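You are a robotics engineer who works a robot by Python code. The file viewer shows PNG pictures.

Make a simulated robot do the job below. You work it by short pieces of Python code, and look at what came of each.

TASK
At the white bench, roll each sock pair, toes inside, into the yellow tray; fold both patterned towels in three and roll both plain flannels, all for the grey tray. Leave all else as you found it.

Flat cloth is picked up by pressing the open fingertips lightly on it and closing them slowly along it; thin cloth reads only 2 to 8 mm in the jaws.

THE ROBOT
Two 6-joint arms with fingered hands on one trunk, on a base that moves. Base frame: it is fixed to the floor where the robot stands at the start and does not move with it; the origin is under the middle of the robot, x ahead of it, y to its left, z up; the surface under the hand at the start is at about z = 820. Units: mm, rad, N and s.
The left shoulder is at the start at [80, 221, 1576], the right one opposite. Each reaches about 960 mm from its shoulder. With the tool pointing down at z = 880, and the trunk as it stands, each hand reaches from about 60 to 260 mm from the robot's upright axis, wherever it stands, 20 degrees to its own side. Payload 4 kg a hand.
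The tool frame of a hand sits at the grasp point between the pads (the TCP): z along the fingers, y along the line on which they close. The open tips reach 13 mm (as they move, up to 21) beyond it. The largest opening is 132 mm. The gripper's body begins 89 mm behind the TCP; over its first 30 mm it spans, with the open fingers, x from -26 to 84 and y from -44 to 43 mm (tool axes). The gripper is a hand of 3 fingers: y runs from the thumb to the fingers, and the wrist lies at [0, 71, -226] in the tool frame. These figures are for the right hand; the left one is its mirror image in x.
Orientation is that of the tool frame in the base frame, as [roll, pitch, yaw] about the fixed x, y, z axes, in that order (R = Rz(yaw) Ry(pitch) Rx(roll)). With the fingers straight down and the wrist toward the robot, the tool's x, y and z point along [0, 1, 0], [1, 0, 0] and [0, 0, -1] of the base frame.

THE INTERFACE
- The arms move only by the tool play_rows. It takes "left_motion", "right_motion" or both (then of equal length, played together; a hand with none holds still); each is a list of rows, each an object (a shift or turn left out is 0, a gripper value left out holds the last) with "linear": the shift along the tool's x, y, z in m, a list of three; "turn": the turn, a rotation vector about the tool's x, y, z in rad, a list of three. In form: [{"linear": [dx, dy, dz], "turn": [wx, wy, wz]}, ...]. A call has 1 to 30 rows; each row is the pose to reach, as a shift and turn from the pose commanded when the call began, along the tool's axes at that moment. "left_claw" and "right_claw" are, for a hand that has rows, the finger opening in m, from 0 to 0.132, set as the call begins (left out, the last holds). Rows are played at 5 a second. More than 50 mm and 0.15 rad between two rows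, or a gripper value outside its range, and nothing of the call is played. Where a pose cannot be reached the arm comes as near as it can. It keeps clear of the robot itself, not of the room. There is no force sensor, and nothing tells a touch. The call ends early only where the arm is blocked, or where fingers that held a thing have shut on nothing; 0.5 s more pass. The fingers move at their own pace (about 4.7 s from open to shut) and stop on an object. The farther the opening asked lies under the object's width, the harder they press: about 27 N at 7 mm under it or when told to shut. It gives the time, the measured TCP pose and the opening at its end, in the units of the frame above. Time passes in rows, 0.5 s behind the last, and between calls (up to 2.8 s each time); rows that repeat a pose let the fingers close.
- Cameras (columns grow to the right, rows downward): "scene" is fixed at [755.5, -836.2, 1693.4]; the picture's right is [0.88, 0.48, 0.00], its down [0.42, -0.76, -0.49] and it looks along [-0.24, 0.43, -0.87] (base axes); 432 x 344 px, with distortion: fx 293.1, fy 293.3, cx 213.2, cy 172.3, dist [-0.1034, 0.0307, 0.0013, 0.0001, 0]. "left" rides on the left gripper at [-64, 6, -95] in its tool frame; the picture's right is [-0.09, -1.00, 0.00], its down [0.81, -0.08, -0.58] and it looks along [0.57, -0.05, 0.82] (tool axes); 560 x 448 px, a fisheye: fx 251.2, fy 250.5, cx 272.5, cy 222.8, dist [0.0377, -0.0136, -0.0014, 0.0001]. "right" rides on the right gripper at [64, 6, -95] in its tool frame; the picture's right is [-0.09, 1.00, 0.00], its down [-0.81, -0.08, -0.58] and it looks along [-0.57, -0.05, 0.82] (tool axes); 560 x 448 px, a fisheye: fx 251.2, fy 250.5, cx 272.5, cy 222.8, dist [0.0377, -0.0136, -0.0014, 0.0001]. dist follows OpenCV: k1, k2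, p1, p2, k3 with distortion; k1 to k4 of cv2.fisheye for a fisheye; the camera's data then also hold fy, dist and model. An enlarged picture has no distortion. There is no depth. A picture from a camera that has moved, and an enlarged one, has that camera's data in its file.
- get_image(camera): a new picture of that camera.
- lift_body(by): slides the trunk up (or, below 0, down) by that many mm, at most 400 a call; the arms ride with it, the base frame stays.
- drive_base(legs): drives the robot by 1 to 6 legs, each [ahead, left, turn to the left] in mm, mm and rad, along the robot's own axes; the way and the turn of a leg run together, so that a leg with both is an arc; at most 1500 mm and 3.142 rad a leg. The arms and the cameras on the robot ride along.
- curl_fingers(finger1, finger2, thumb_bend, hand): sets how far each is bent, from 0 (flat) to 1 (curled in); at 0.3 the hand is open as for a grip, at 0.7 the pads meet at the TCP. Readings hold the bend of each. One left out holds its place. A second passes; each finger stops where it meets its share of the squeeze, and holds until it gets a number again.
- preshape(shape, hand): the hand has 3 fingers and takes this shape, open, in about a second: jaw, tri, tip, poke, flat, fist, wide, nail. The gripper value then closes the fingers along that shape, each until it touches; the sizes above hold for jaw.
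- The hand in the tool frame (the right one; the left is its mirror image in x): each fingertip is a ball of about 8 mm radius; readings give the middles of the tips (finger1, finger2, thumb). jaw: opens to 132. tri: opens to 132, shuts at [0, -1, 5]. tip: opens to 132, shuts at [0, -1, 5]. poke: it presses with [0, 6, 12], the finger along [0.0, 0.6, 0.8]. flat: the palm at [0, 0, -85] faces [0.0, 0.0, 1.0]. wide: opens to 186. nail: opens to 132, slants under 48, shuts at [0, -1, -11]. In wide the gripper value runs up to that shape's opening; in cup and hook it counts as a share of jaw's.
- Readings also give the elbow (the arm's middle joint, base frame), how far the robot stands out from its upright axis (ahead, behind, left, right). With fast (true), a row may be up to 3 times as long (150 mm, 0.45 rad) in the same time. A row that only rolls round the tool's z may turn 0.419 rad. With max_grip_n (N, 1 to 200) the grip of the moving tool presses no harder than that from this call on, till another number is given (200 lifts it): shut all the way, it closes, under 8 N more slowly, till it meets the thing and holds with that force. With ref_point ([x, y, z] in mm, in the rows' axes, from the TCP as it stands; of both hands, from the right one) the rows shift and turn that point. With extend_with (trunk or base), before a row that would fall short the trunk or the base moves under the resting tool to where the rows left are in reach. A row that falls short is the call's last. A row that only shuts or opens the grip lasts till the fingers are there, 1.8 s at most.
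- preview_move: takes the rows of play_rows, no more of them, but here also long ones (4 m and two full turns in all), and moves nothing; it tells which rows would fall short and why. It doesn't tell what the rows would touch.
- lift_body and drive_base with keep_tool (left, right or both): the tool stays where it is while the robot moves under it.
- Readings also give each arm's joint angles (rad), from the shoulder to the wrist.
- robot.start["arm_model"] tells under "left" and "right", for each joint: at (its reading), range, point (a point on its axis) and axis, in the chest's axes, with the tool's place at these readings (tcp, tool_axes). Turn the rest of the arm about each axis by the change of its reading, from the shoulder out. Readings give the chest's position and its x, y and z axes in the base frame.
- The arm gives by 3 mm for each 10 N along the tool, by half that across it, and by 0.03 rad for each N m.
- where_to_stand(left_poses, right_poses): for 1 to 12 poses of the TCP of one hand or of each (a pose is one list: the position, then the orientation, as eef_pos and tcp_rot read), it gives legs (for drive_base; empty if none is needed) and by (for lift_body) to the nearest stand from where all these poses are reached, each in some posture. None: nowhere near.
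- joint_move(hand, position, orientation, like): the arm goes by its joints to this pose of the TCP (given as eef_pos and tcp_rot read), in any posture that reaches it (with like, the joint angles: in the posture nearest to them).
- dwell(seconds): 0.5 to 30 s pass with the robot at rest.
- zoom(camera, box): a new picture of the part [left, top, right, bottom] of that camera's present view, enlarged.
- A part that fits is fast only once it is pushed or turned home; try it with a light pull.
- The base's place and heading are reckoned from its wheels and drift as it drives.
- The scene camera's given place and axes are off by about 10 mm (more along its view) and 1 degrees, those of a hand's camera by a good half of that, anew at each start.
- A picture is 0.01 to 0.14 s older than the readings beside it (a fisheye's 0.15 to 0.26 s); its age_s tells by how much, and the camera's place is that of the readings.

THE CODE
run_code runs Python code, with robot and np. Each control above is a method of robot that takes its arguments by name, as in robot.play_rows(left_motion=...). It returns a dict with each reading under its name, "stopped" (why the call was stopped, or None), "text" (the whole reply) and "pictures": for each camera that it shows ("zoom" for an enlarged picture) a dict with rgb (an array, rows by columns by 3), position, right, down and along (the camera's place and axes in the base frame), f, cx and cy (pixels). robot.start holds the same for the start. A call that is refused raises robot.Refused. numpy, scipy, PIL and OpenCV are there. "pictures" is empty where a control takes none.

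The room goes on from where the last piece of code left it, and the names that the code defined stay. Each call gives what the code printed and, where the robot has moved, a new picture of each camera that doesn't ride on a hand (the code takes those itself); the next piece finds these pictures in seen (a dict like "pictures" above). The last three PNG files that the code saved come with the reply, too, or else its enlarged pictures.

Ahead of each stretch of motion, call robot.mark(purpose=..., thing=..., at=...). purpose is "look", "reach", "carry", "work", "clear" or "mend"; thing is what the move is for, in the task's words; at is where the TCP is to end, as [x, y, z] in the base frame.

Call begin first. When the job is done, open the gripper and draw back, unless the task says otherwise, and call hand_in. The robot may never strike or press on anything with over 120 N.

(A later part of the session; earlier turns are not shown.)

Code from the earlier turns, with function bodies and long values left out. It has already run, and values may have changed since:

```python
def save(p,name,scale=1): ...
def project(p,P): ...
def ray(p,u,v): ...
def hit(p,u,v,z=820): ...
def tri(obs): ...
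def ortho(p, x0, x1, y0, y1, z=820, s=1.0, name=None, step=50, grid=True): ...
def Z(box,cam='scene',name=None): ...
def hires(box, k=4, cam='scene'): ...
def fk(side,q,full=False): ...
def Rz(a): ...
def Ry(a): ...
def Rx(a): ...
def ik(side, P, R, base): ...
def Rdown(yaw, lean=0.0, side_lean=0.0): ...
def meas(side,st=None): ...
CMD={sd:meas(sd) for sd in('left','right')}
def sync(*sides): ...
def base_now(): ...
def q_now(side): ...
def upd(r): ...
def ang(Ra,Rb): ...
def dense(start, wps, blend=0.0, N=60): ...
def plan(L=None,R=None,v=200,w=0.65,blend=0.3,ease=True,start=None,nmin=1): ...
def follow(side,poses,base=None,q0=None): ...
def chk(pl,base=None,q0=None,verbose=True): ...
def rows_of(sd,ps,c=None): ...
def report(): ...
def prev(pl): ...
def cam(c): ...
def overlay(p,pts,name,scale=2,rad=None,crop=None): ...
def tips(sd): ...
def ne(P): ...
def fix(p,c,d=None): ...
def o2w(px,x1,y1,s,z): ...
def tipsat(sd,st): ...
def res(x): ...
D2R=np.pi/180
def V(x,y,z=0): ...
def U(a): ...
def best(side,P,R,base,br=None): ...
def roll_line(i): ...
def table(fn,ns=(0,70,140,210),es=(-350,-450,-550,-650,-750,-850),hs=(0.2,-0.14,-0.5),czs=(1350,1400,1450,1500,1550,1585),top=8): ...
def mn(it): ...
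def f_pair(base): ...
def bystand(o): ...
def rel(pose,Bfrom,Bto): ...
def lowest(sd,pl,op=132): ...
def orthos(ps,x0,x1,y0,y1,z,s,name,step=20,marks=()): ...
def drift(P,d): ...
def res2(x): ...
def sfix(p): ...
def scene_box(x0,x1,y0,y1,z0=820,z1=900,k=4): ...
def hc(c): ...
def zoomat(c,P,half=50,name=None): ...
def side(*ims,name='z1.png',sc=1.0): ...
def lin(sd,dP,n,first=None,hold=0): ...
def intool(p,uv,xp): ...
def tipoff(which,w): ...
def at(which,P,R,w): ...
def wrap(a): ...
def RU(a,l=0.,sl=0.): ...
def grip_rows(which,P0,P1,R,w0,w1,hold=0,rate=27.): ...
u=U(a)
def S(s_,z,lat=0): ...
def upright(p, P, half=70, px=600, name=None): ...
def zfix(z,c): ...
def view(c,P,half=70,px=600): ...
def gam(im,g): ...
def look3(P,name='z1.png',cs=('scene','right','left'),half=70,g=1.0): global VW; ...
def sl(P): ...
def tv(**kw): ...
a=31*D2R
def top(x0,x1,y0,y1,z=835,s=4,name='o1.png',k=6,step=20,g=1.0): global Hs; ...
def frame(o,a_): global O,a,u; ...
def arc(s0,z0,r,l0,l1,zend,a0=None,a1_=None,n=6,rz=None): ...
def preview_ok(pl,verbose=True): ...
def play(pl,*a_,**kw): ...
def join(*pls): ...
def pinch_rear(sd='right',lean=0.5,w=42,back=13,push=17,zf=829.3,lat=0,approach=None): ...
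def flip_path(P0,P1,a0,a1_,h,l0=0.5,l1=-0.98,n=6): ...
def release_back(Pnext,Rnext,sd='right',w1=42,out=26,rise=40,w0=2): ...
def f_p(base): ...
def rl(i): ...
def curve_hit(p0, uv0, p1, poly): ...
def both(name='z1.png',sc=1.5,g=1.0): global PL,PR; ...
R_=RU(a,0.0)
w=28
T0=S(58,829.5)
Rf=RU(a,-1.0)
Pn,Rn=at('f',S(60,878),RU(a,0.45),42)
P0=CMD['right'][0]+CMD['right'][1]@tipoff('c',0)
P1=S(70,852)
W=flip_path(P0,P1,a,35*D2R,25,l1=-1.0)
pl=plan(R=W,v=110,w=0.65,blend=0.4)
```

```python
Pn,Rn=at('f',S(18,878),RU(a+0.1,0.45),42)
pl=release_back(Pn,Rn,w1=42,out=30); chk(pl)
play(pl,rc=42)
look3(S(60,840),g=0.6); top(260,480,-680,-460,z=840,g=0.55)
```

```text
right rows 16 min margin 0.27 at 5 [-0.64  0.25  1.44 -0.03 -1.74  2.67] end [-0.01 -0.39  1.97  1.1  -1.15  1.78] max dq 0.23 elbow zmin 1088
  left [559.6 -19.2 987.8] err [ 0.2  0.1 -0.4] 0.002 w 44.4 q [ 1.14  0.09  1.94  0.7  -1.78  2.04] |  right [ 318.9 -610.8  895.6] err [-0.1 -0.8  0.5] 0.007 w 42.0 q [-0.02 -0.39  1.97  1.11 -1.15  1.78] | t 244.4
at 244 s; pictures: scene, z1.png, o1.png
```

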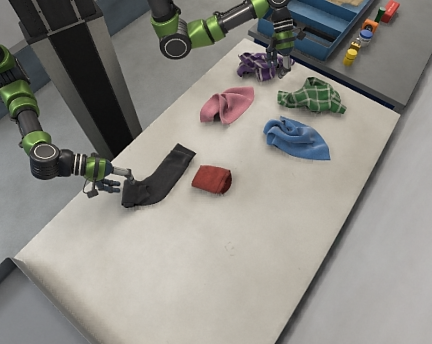

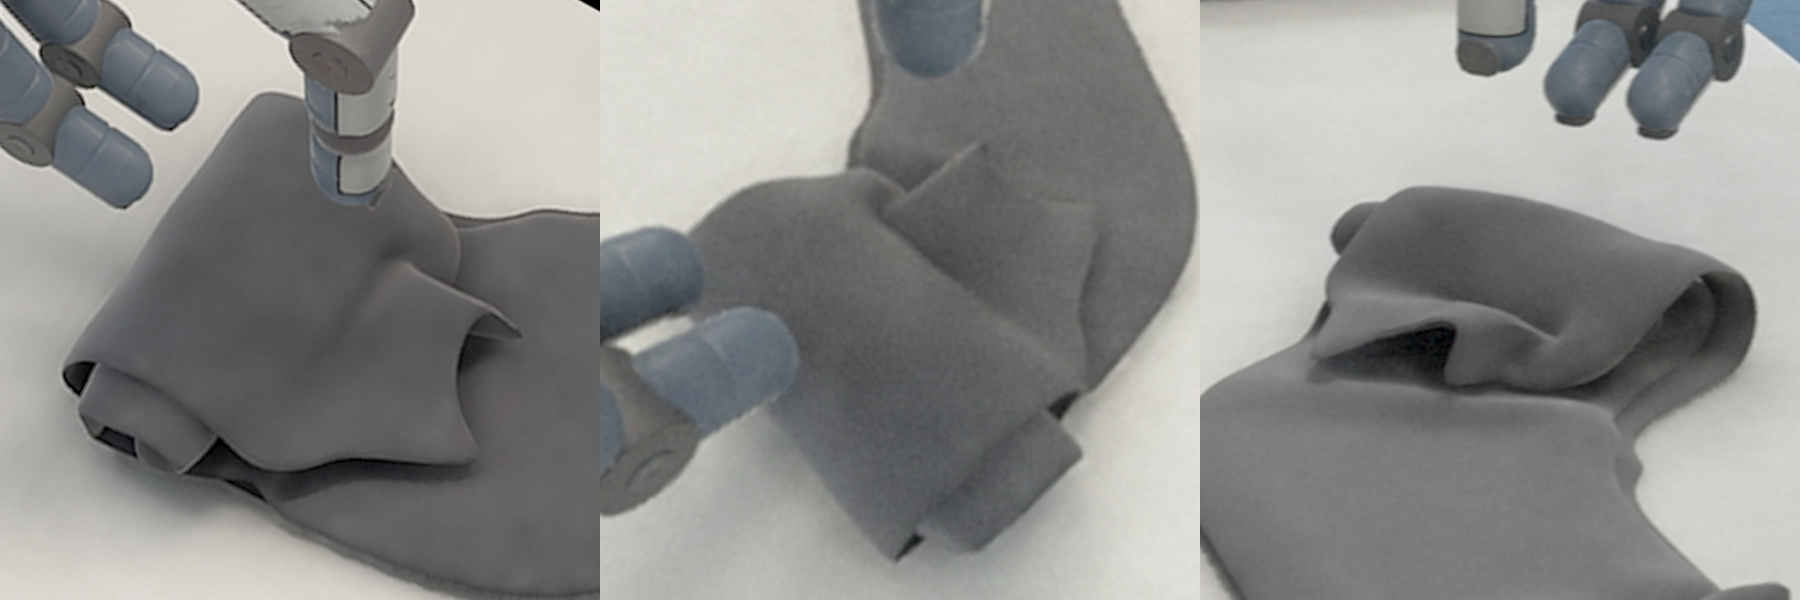

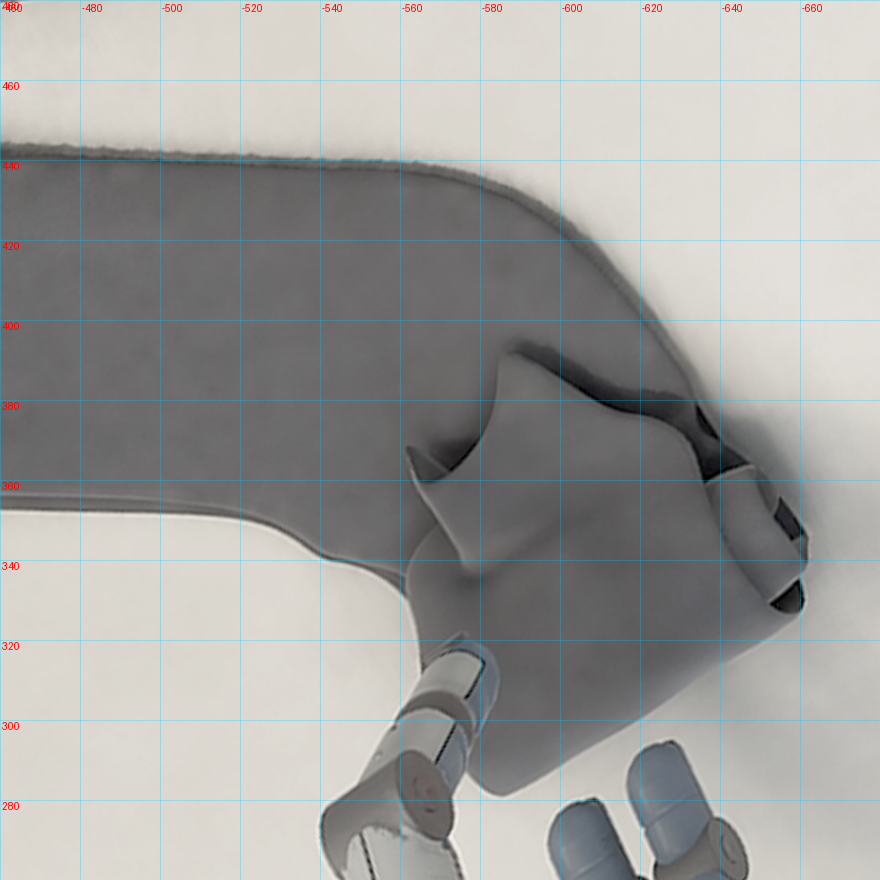

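```python
frame((307,-624),32*D2R)
pinch_rear(w=44,back=13,push=12)
P0=CMD['right'][0]+CMD['right'][1]@tipoff('c',0); P1=V(371,-567,854)
W=flip_path(P0,P1,a,60*D2R,30,l1=-1.0)
pl=plan(R=W,v=110,w=0.65,blend=0.4); chk(pl); play(pl)
look3(P1-V(8,14,10),g=0.6)
```

```text
left [559.5 -19.1 987.7] err [ 0.1  0.2 -0.5] 0.002 w 44.4 q [ 1.14  0.09  1.94  0.7  -1.78  2.04] |  right [ 309.5 -622.3  838.9] err [-0.6 -0.2  0.9] 0.006 w 0.5 q [ 0.06 -0.39  1.78  1.25 -1.08  1.56] | t 248.2
right rows 16 min margin 0.31 at 13 [-0.81  0.32  1.17 -0.18 -1.7   2.43] end [-0.83  0.36  1.06 -0.2  -1.65  2.43] max dq 0.16 elbow zmin 1088
  left [559.7 -19.2 987.7] err [ 0.3  0.1 -0.5] 0.003 w 44.4 q [ 1.14  0.09  1.94  0.7  -1.78  2.04] |  right [ 372.8 -563.5  857.9] err [-0.3 -0.1  1.2] 0.004 w 0.0 q [-0.83  0.35  1.09 -0.19 -1.66  2.44] | t 251.9
at 252 s; pictures: scene, z1.png
```

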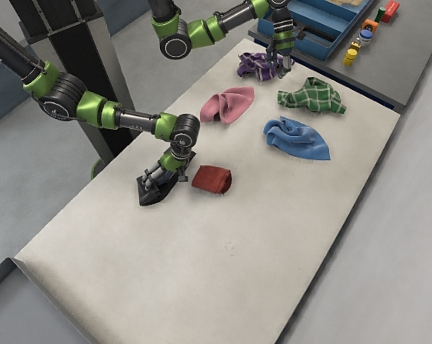

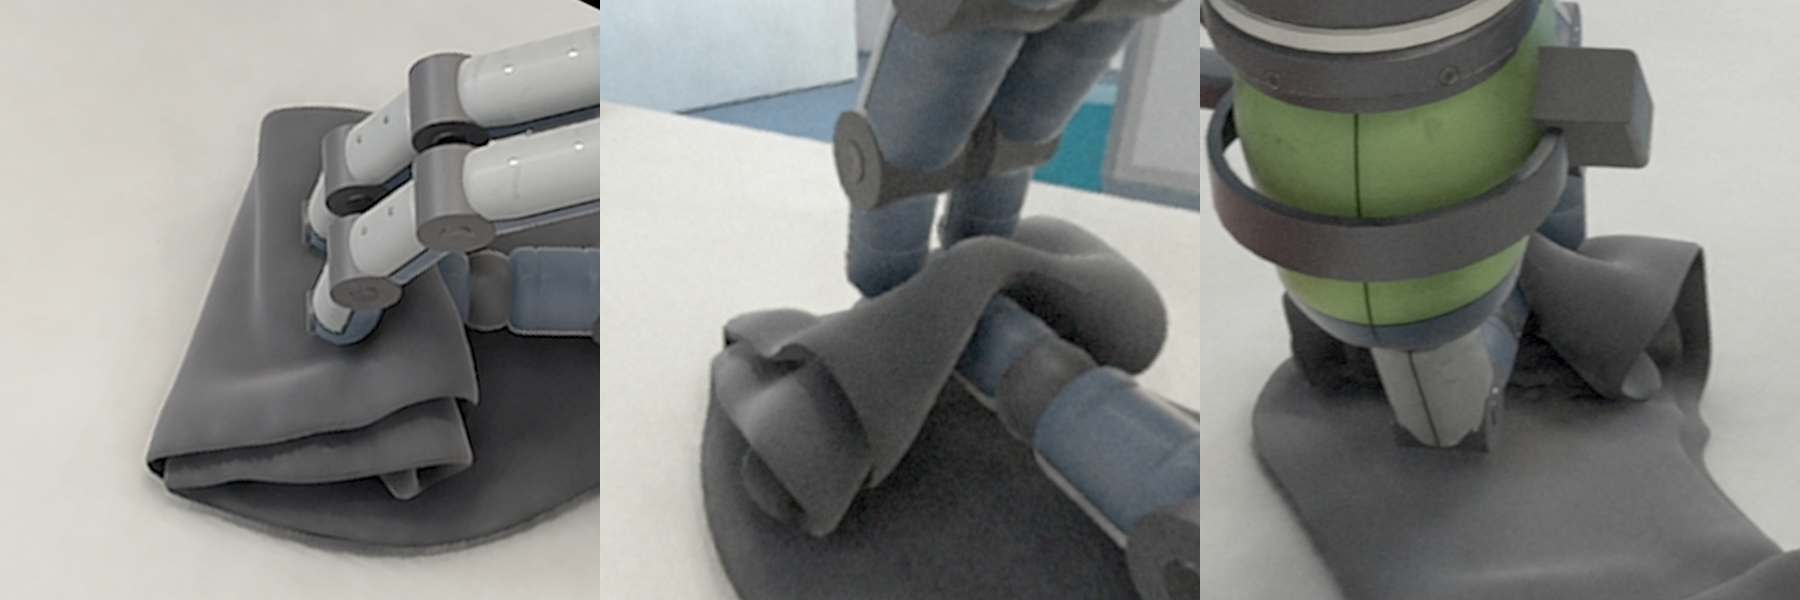

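```python
frame((345,-603),50*D2R)
Pn,Rn=at('f',S(-12,880),RU(a,0.45),46)
pl=release_back(Pn,Rn,w1=46,out=26); chk(pl)
play(pl,rc=46)
look3(S(35,840),g=0.6); top(280,500,-660,-440,z=843,g=0.55)
```

```text
right rows 16 min margin 0.28 at 5 [-0.77  0.23  1.47 -0.05 -1.72  2.4 ] end [-0.07 -0.22  1.85  1.12 -1.34  1.74] max dq 0.20 elbow zmin 1088
  left [559.8 -19.3 987.7] err [ 0.4  0.  -0.5] 0.003 w 44.4 q [ 1.14  0.09  1.94  0.7  -1.78  2.04] |  right [ 353.5 -592.9  898.4] err [-0.3 -0.4  0.4] 0.006 w 46.8 q [-0.08 -0.23  1.85  1.13 -1.34  1.74] | t 255.4
at 255 s; pictures: scene, z1.png, o1.png
```

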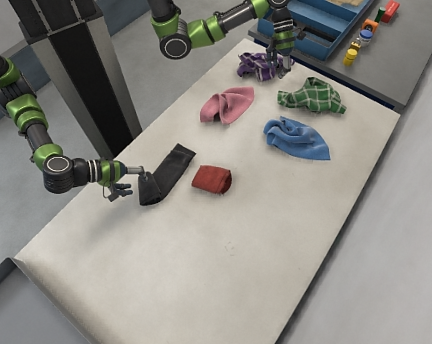

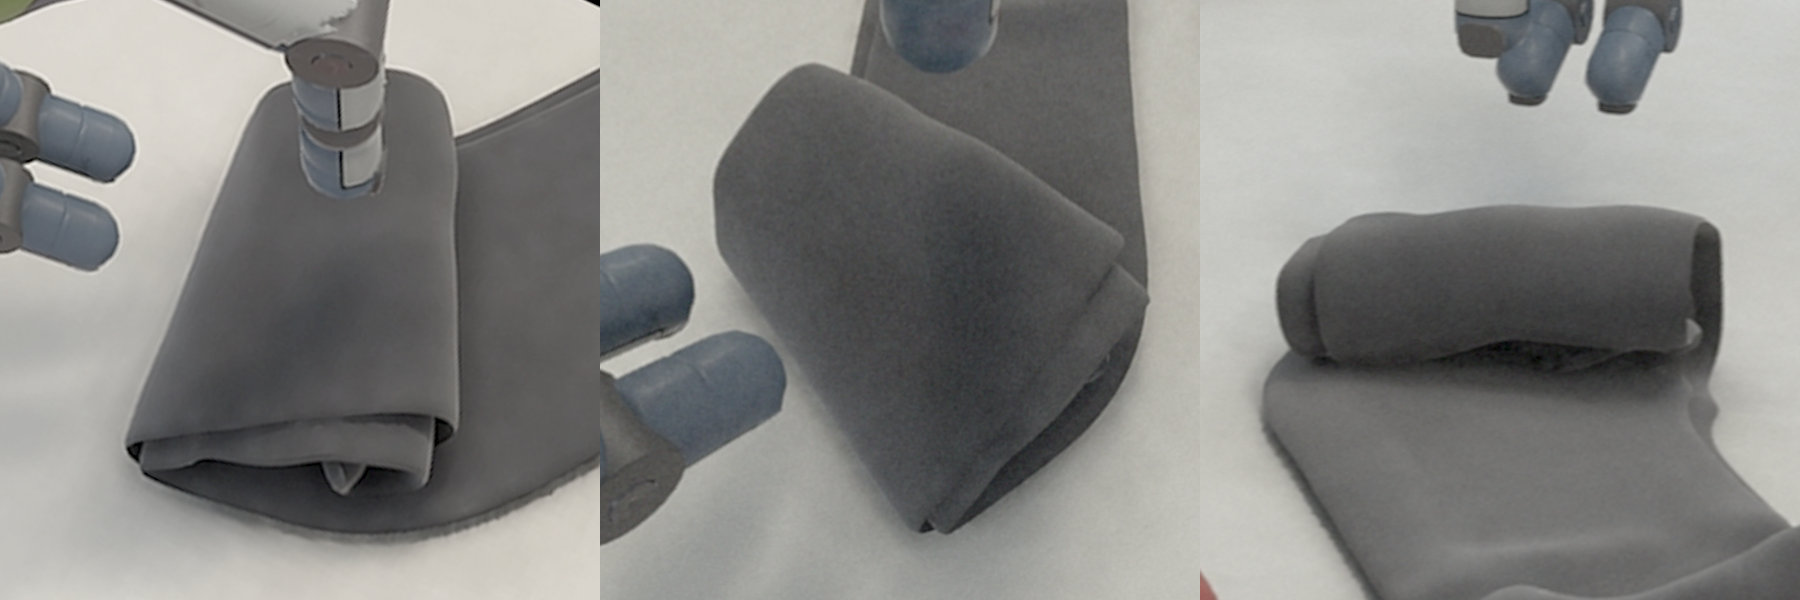

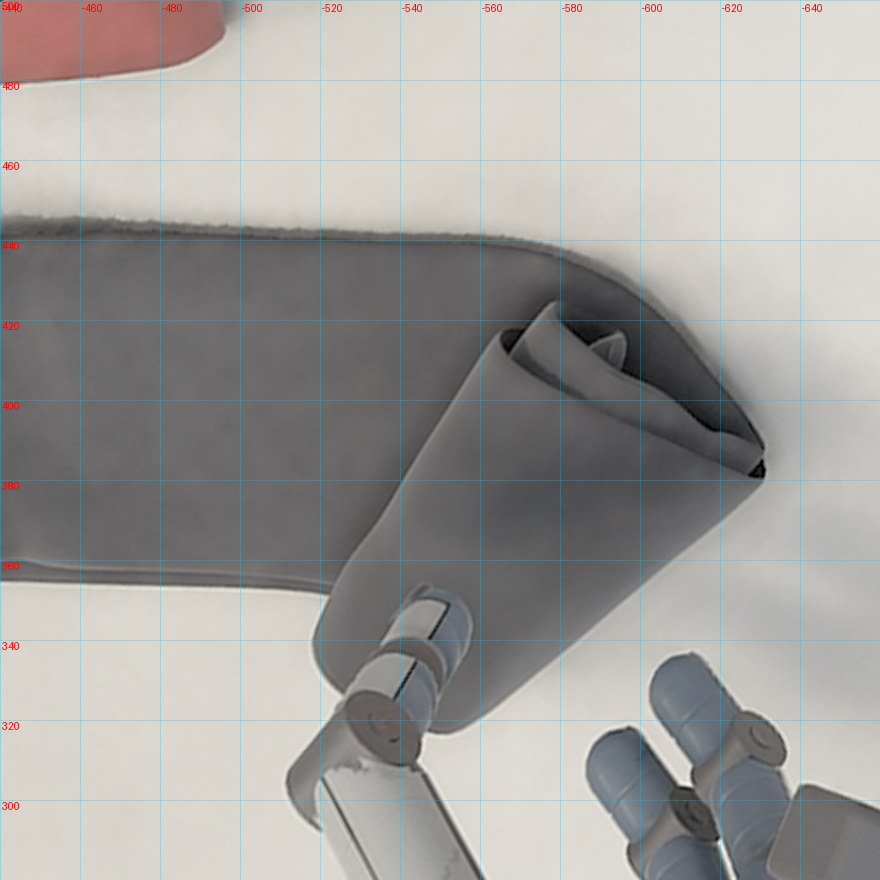

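```python
frame((355,-600),44*D2R)
pinch_rear(w=46,back=13,push=14)
P0=CMD['right'][0]+CMD['right'][1]@tipoff('c',0); P1=V(394,-524,855)
W=flip_path(P0,P1,a,84*D2R,31,l1=-1.0)
pl=plan(R=W,v=110,w=0.65,blend=0.4); chk(pl); play(pl)
look3(P1-V(4,16,10),'z0.png',g=0.6)
frame((390,-570),75*D2R)
Pn,Rn=at('f',S(-12,884),RU(a,0.45),48)
pl=release_back(Pn,Rn,w1=48,out=24); chk(pl)
play(pl,rc=48)
look3(S(35,840),g=0.6); top(290,510,-620,-340,z=845,g=0.55,s=3.5)
```

```text
left [559.6 -19.3 987.7] err [ 0.2  0.  -0.5] 0.003 w 44.4 q [ 1.14  0.09  1.94  0.7  -1.78  2.04] |  right [ 358.8 -596.4  839.8] err [-0.2 -0.3  1.8] 0.004 w 0.0 q [-0.07 -0.23  1.66  1.23 -1.17  1.57] | t 259.2
right rows 16 min margin 0.34 at 12 [-0.9   0.26  1.32 -0.14 -1.67  2.16] end [-0.97  0.32  1.12 -0.25 -1.61  2.17] max dq 0.14 elbow zmin 1088
  left [559.7 -19.2 987.7] err [ 0.3  0.1 -0.5] 0.002 w 44.4 q [ 1.14  0.09  1.94  0.7  -1.78  2.04] |  right [ 394.1 -520.1  859.2] err [-0.3 -0.3  1.5] 0.005 w 0.0 q [-0.98  0.32  1.14 -0.25 -1.62  2.17] | t 263.1
right rows 16 min margin 0.29 at 6 [-0.83  0.17  1.61  0.08 -1.72  2.06] end [-0.19  0.03  1.61  1.15 -1.64  1.61] max dq 0.18 elbow zmin 1091
  left [559.8 -19.1 987.6] err [ 0.4  0.2 -0.6] 0.002 w 44.4 q [ 1.14  0.09  1.94  0.7  -1.78  2.04] |  right [ 393.4 -555.6  903.6] err [-0.4  0.3  1.2] 0.004 w 49.7 q [-0.2   0.02  1.62  1.16 -1.63  1.62] | t 266.7
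at 267 s; pictures: scene, z0.png, z1.png, o1.png
```

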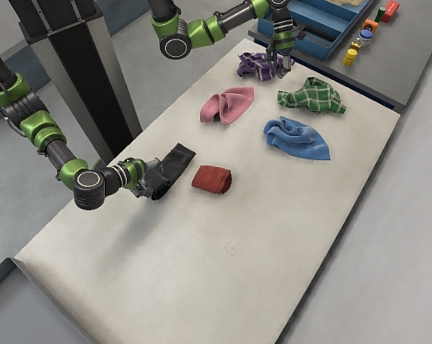

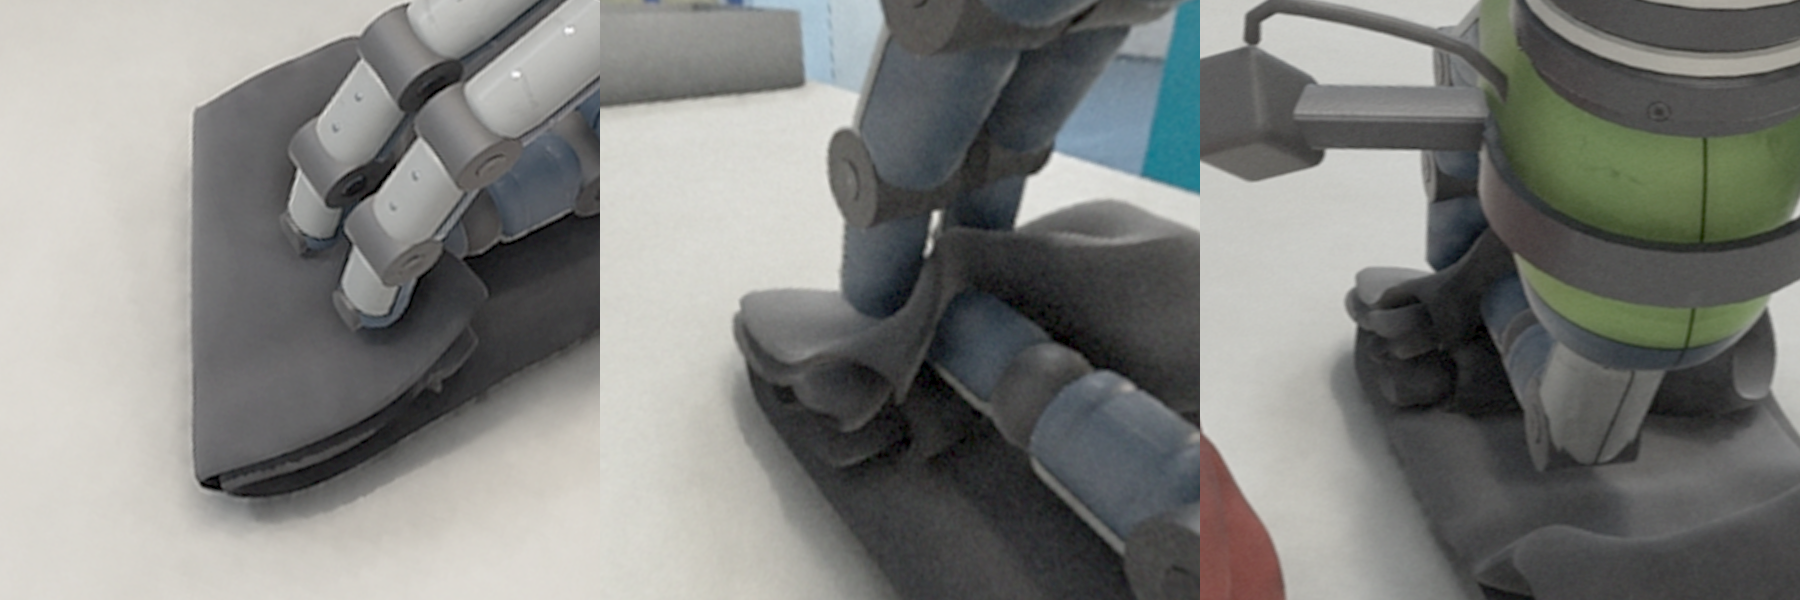

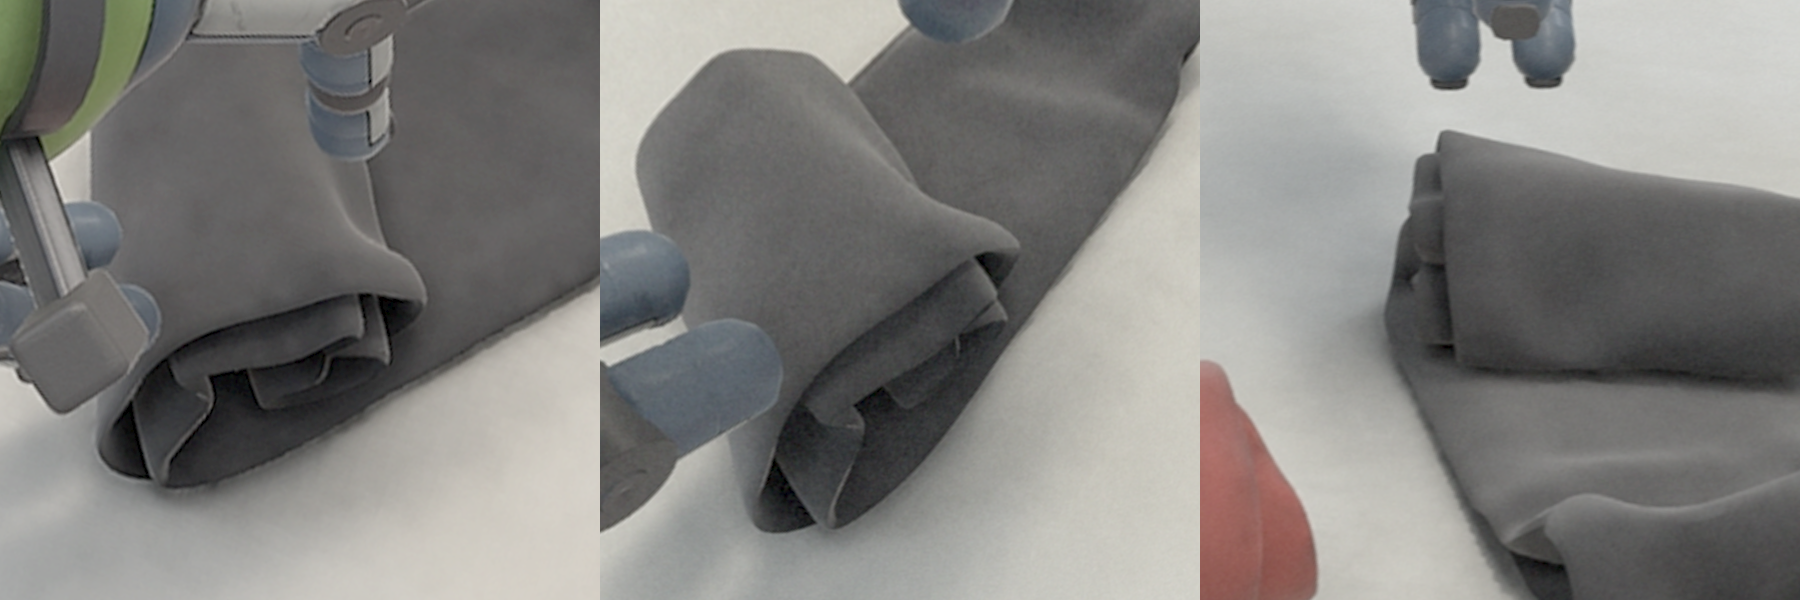

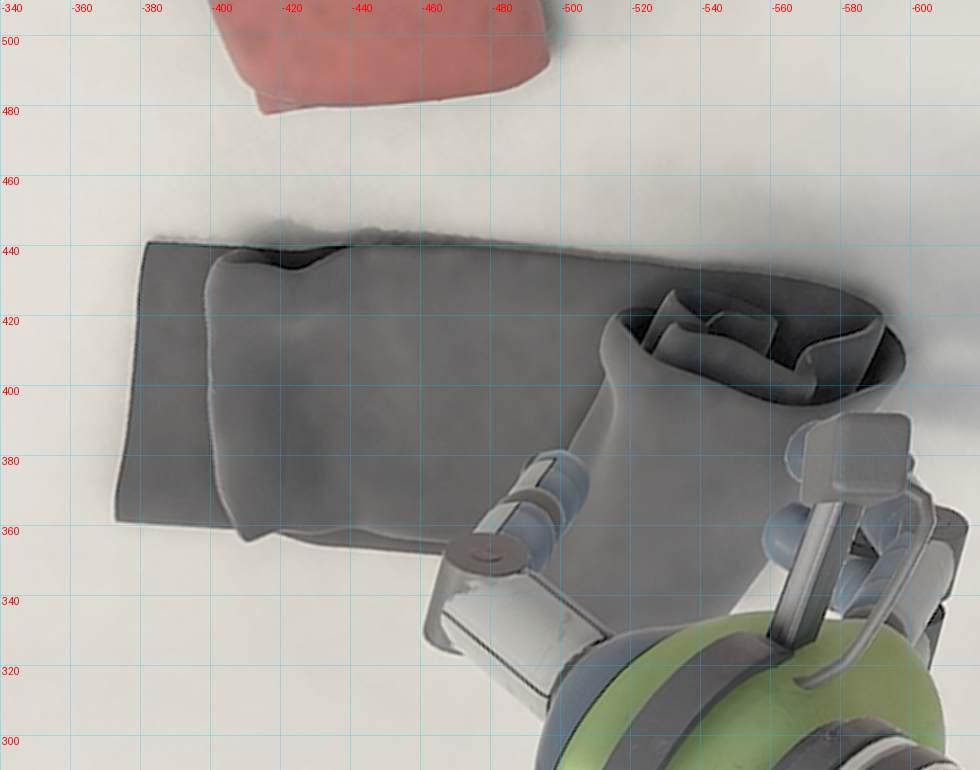

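```python
frame((378,-580),60*D2R)
pinch_rear(w=52,back=13,push=17)
P0=CMD['right'][0]+CMD['right'][1]@tipoff('c',0); P1=V(398,-466,855)
W=flip_path(P0,P1,a,95*D2R,38,l1=-1.0)
pl=plan(R=W,v=110,w=0.65,blend=0.4); chk(pl); play(pl)
look3(P1-V(0,22,10),g=0.6)
```

```text
left [559.7 -19.2 987.7] err [ 0.3  0.1 -0.5] 0.003 w 44.4 q [ 1.14  0.09  1.94  0.7  -1.78  2.04] |  right [ 382.3 -572.2  839.3] err [-0.   0.3  1.3] 0.009 w 2.9 q [-0.13 -0.08  1.51  1.23 -1.38  1.49] | t 271.2
right rows 16 min margin 0.34 at 11 [-0.97  0.24  1.4  -0.06 -1.67  2.07] end [-1.1   0.35  1.08 -0.26 -1.58  2.11] max dq 0.13 elbow zmin 1088
  left [559.7 -19.2 987.6] err [ 0.3  0.1 -0.6] 0.003 w 44.4 q [ 1.13  0.09  1.94  0.7  -1.78  2.04] |  right [ 397.7 -461.2  859.2] err [0.1 0.6 1.5] 0.005 w 4.8 q [-1.11  0.34  1.09 -0.26 -1.59  2.11] | t 275.1
at 276 s; pictures: scene, z1.png
```

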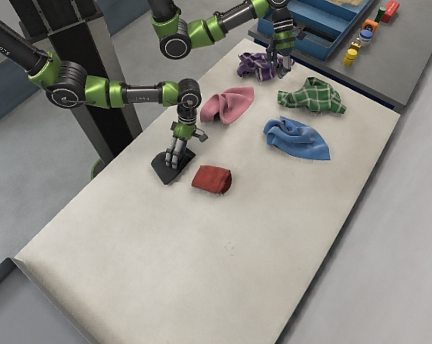

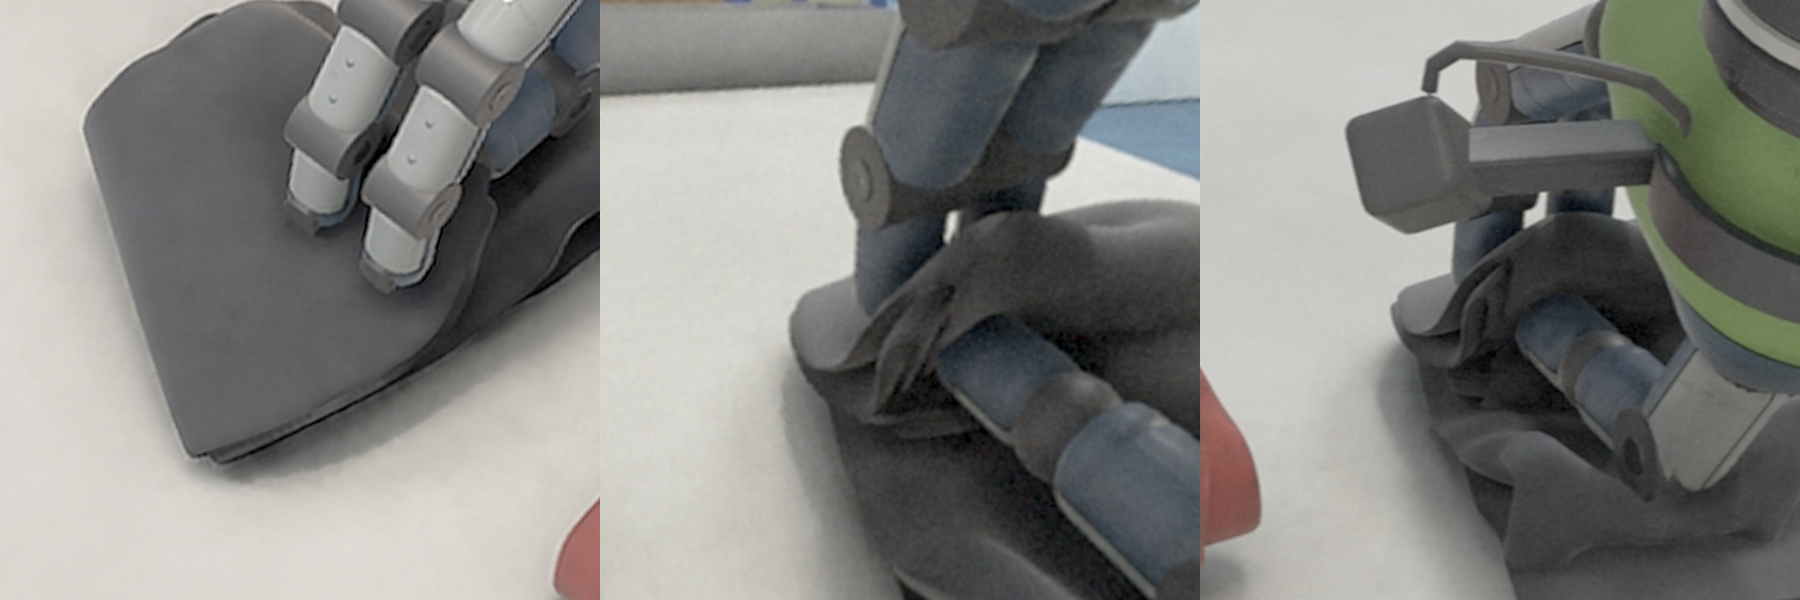

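```python
frame((392,-525),85*D2R)
Pn,Rn=at('f',S(-12,886),RU(a,0.45),52)
pl=release_back(Pn,Rn,w1=52,out=20,w0=5); chk(pl)
play(pl,rc=52)
look3(S(40,840),g=0.6); PR=hc('right');PR['rgb']=gam(PR['rgb'],0.6);orthos([PR],290,490,-570,-330,848,4,'o1.png')
```

```text
right rows 16 min margin 0.29 at 8 [-0.76  0.13  1.74  0.36 -1.72  1.91] end [-0.31  0.07  1.57  1.15 -1.69  1.59] max dq 0.18 elbow zmin 1093
  left [559.7 -19.  987.6] err [ 0.3  0.3 -0.6] 0.003 w 44.4 q [ 1.14  0.09  1.94  0.7  -1.78  2.04] |  right [ 392.6 -508.7  906.1] err [-0.8 -0.1  0.8] 0.006 w 53.3 q [-0.31  0.06  1.57  1.16 -1.68  1.59] | t 281.5
at 282 s; pictures: scene, z1.png, o1.png
```

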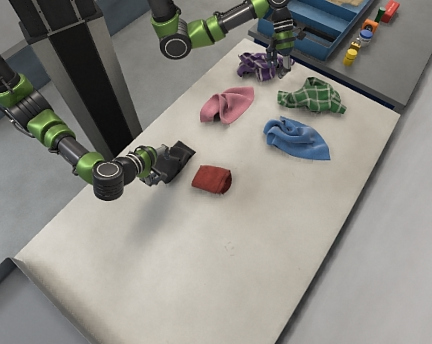

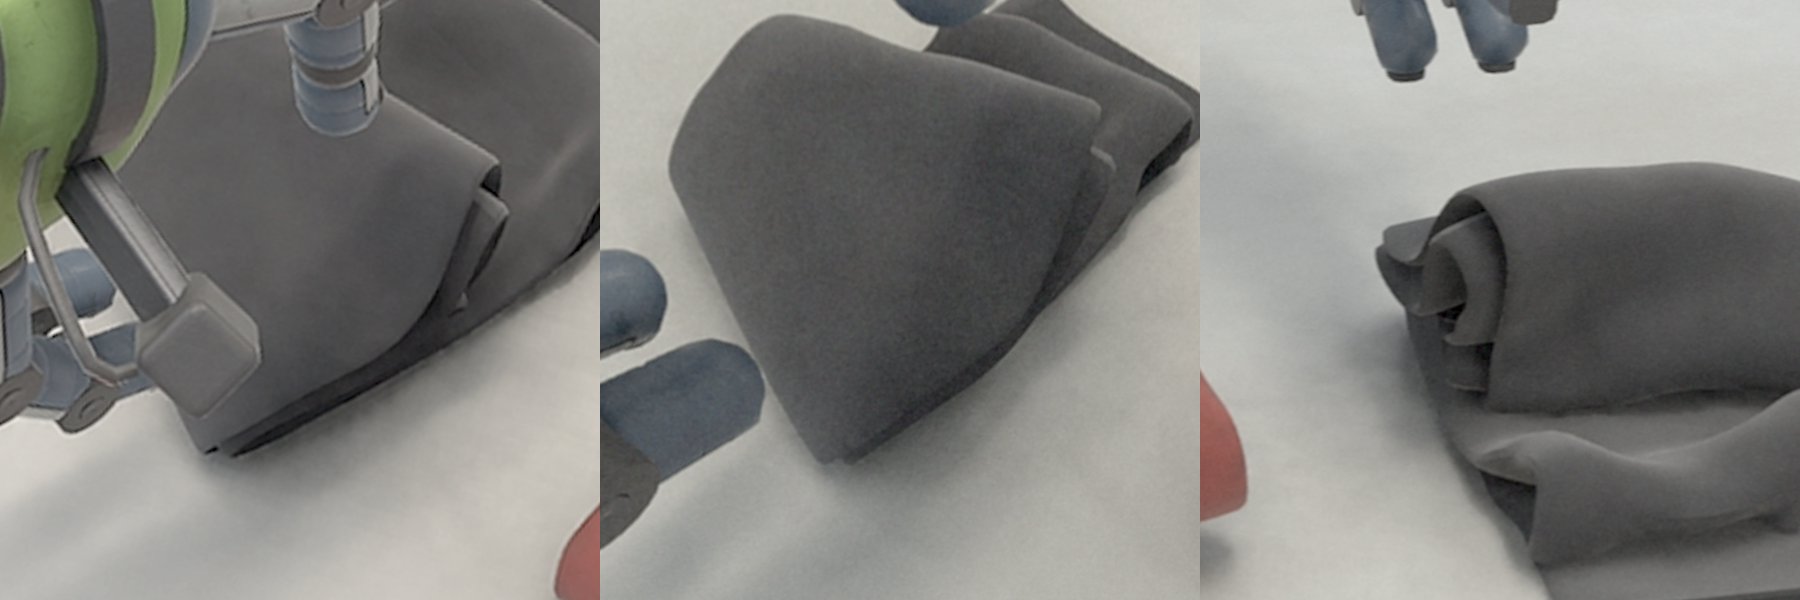

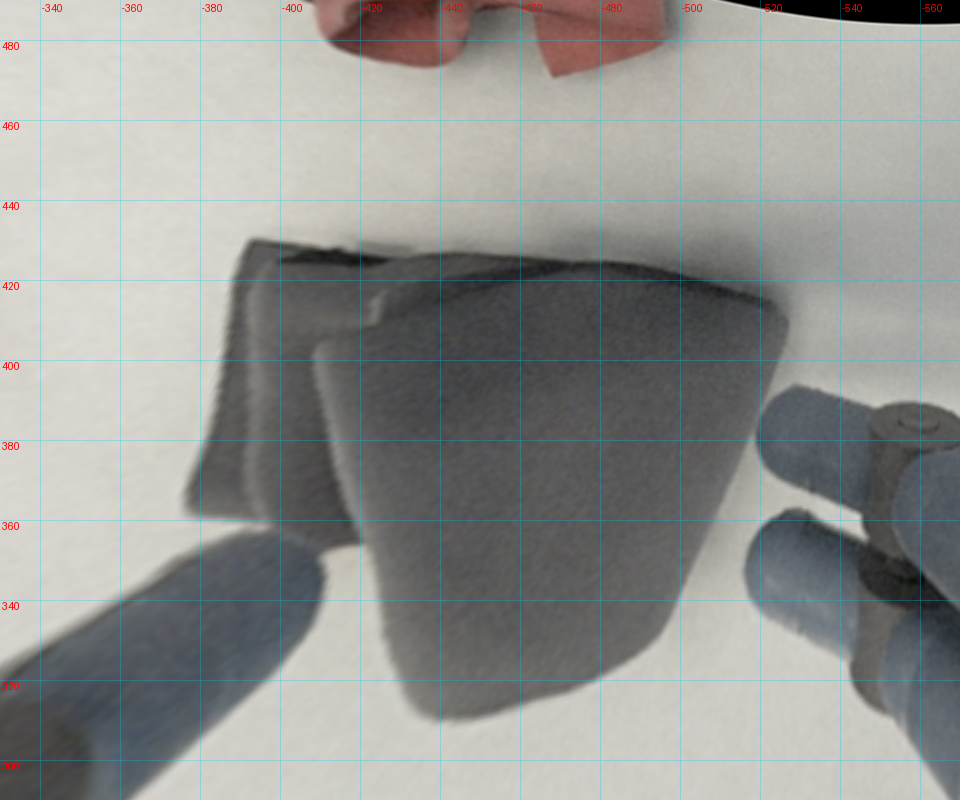

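```python
frame((384,-517),70*D2R)
pinch_rear(w=48,back=13,push=14)
W=[at('c',V(389,-498,863),RU(76*D2R,0.2),0),at('c',V(390,-470,879),RU(85*D2R,-0.25),0),at('c',V(391,-438,880),RU(92*D2R,-0.62),0)]
pl=plan(R=W,v=100,w=0.65,blend=0.4); chk(pl); play(pl)
look3(V(388,-445,845),'z0.png',g=0.6)
W=[at('c',V(393,-408,871),RU(95*D2R,-0.88),0),at('c',V(394,-388,854),RU(96*D2R,-0.98),0)]
pl=plan(R=W,v=80,w=0.65,blend=0.4); chk(pl); play(pl)
look3(V(392,-410,845),g=0.6)
```

```text
left [559.7 -19.1 987.6] err [ 0.3  0.2 -0.6] 0.003 w 44.4 q [ 1.14  0.09  1.94  0.7  -1.78  2.04] |  right [ 385.8 -512.3  840.1] err [-0.1 -0.6  2.1] 0.006 w 0.0 q [-0.28 -0.04  1.47  1.22 -1.39  1.49] | t 285.7
right rows 12 min margin 0.37 at 11 [-1.01  0.25  1.43  0.07 -1.64  2.06] end [-1.01  0.25  1.43  0.07 -1.64  2.06] max dq 0.13 elbow zmin 1088
  left [559.8 -19.1 987.6] err [ 0.4  0.2 -0.6] 0.003 w 44.4 q [ 1.14  0.09  1.94  0.7  -1.78  2.04] |  right [ 390.3 -434.9  885.1] err [-0.6  0.2  1. ] 0.010 w 0.0 q [-1.01  0.24  1.44  0.08 -1.64  2.06] | t 288.6
right rows 7 min margin 0.37 at 0 [-1.02  0.25  1.42  0.05 -1.64  2.06] end [-1.22  0.49  0.86 -0.23 -1.52  2.23] max dq 0.14 elbow zmin 1111
  left [559.6 -19.2 987.6] err [ 0.2  0.1 -0.6] 0.003 w 44.4 q [ 1.13  0.09  1.94  0.7  -1.78  2.04] |  right [ 392.8 -383.2  858.1] err [-0.8  0.7  1.3] 0.005 w 0.0 q [-1.23  0.49  0.87 -0.22 -1.53  2.23] | t 290.8
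at 291 s; pictures: scene, z0.png, z1.png
```

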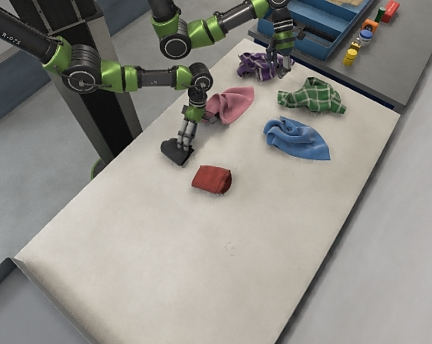

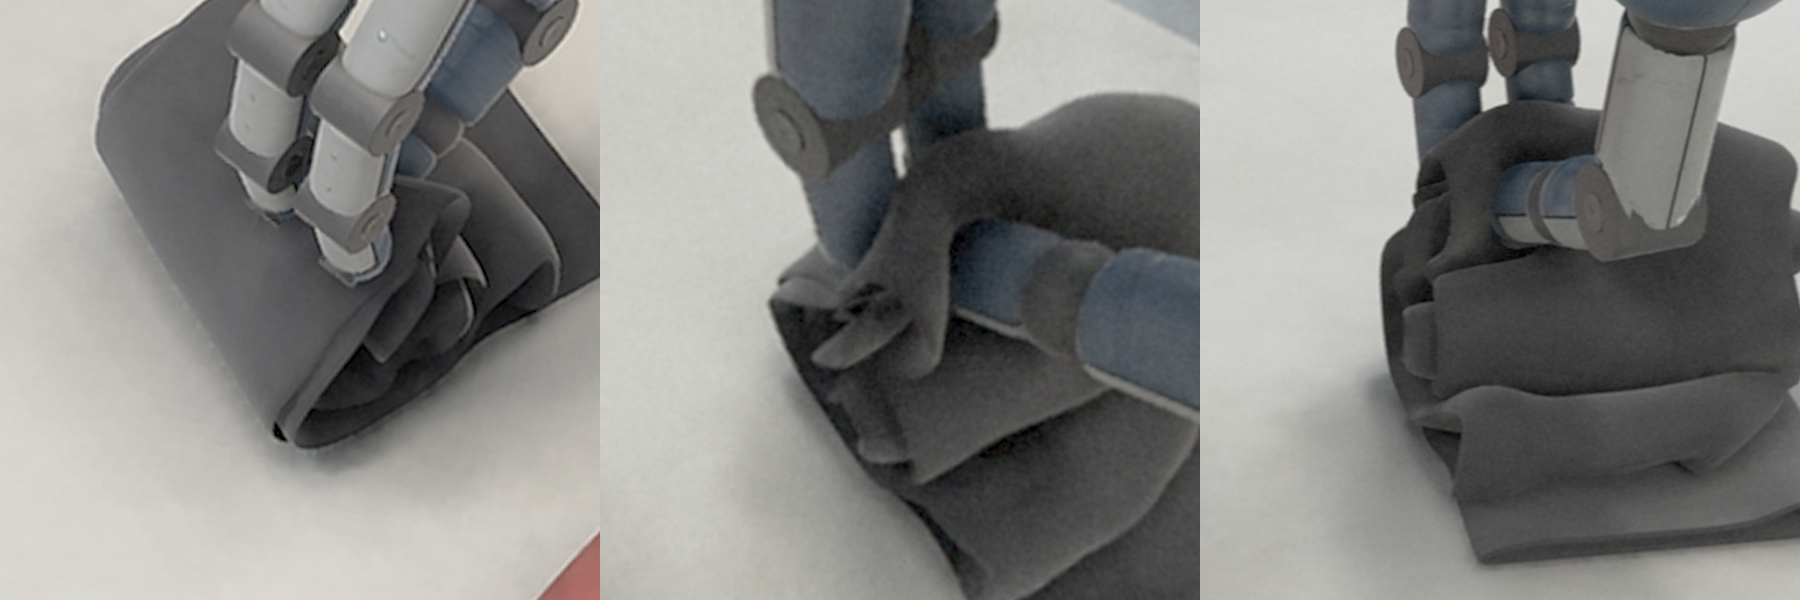

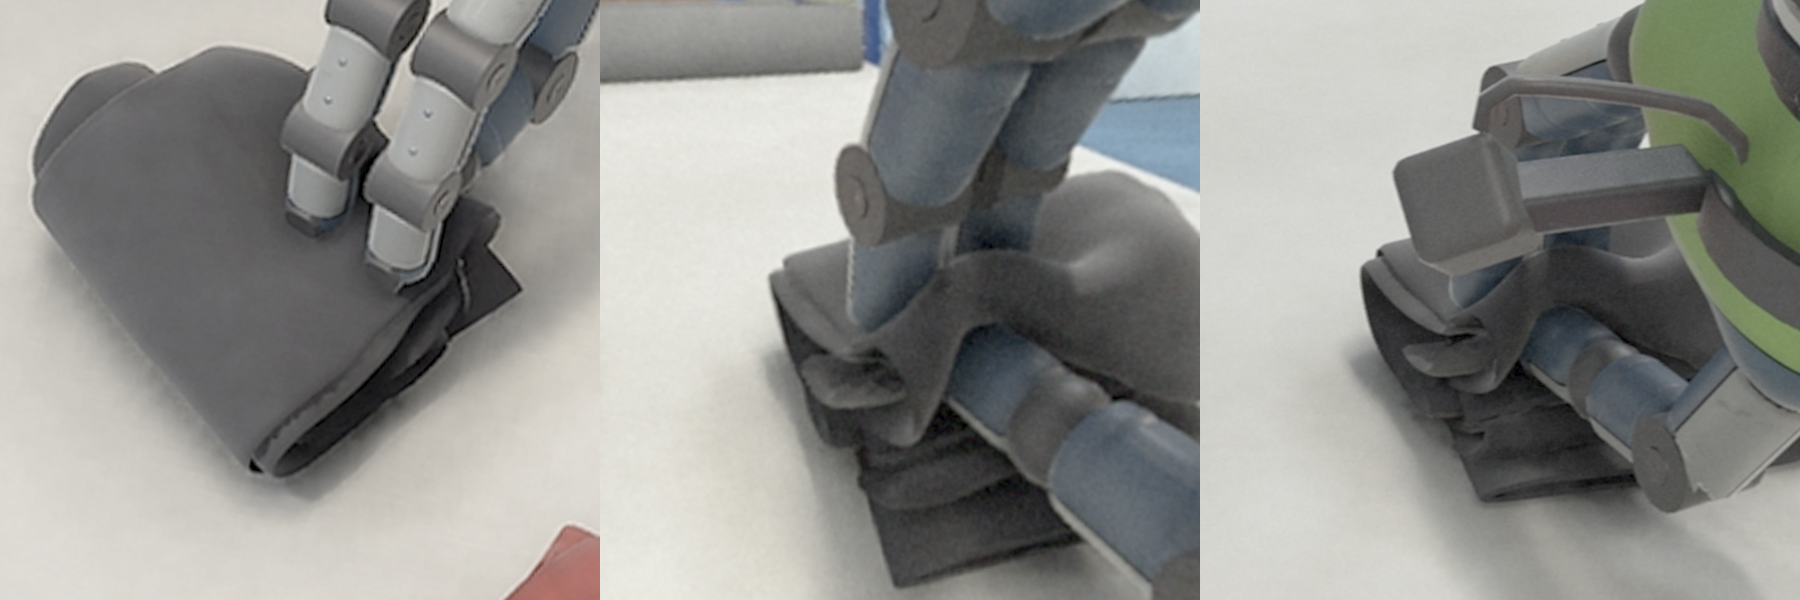

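```python
frame((380,-450),88*D2R)
Pn,Rn=at('c',S(40,915),RU(a,0.0),100)
pl=release_back(Pn,Rn,w1=100,out=20,w0=0,rise=45); chk(pl)
play(pl,rc=100)
look3(S(40,845),g=0.6,half=85); PR=hc('right');PR['rgb']=gam(PR['rgb'],0.6);orthos([PR],290,490,-520,-300,848,4,'o1.png')
```

```text
right rows 13 min margin 0.30 at 6 [-1.11  0.31  1.45  0.07 -1.71  2.14] end [-0.8   0.11  1.71  0.65 -1.55  1.99] max dq 0.23 elbow zmin 1097
  left [559.8 -19.  987.6] err [ 0.4  0.3 -0.6] 0.003 w 44.4 q [ 1.14  0.09  1.94  0.7  -1.78  2.04] |  right [ 380.6 -395.3  921.6] err [-1.3 -0.2  1.6] 0.004 w 99.1 q [-0.81  0.11  1.72  0.65 -1.55  2.01] | t 294.1
at 294 s; pictures: scene, z1.png, o1.png
```

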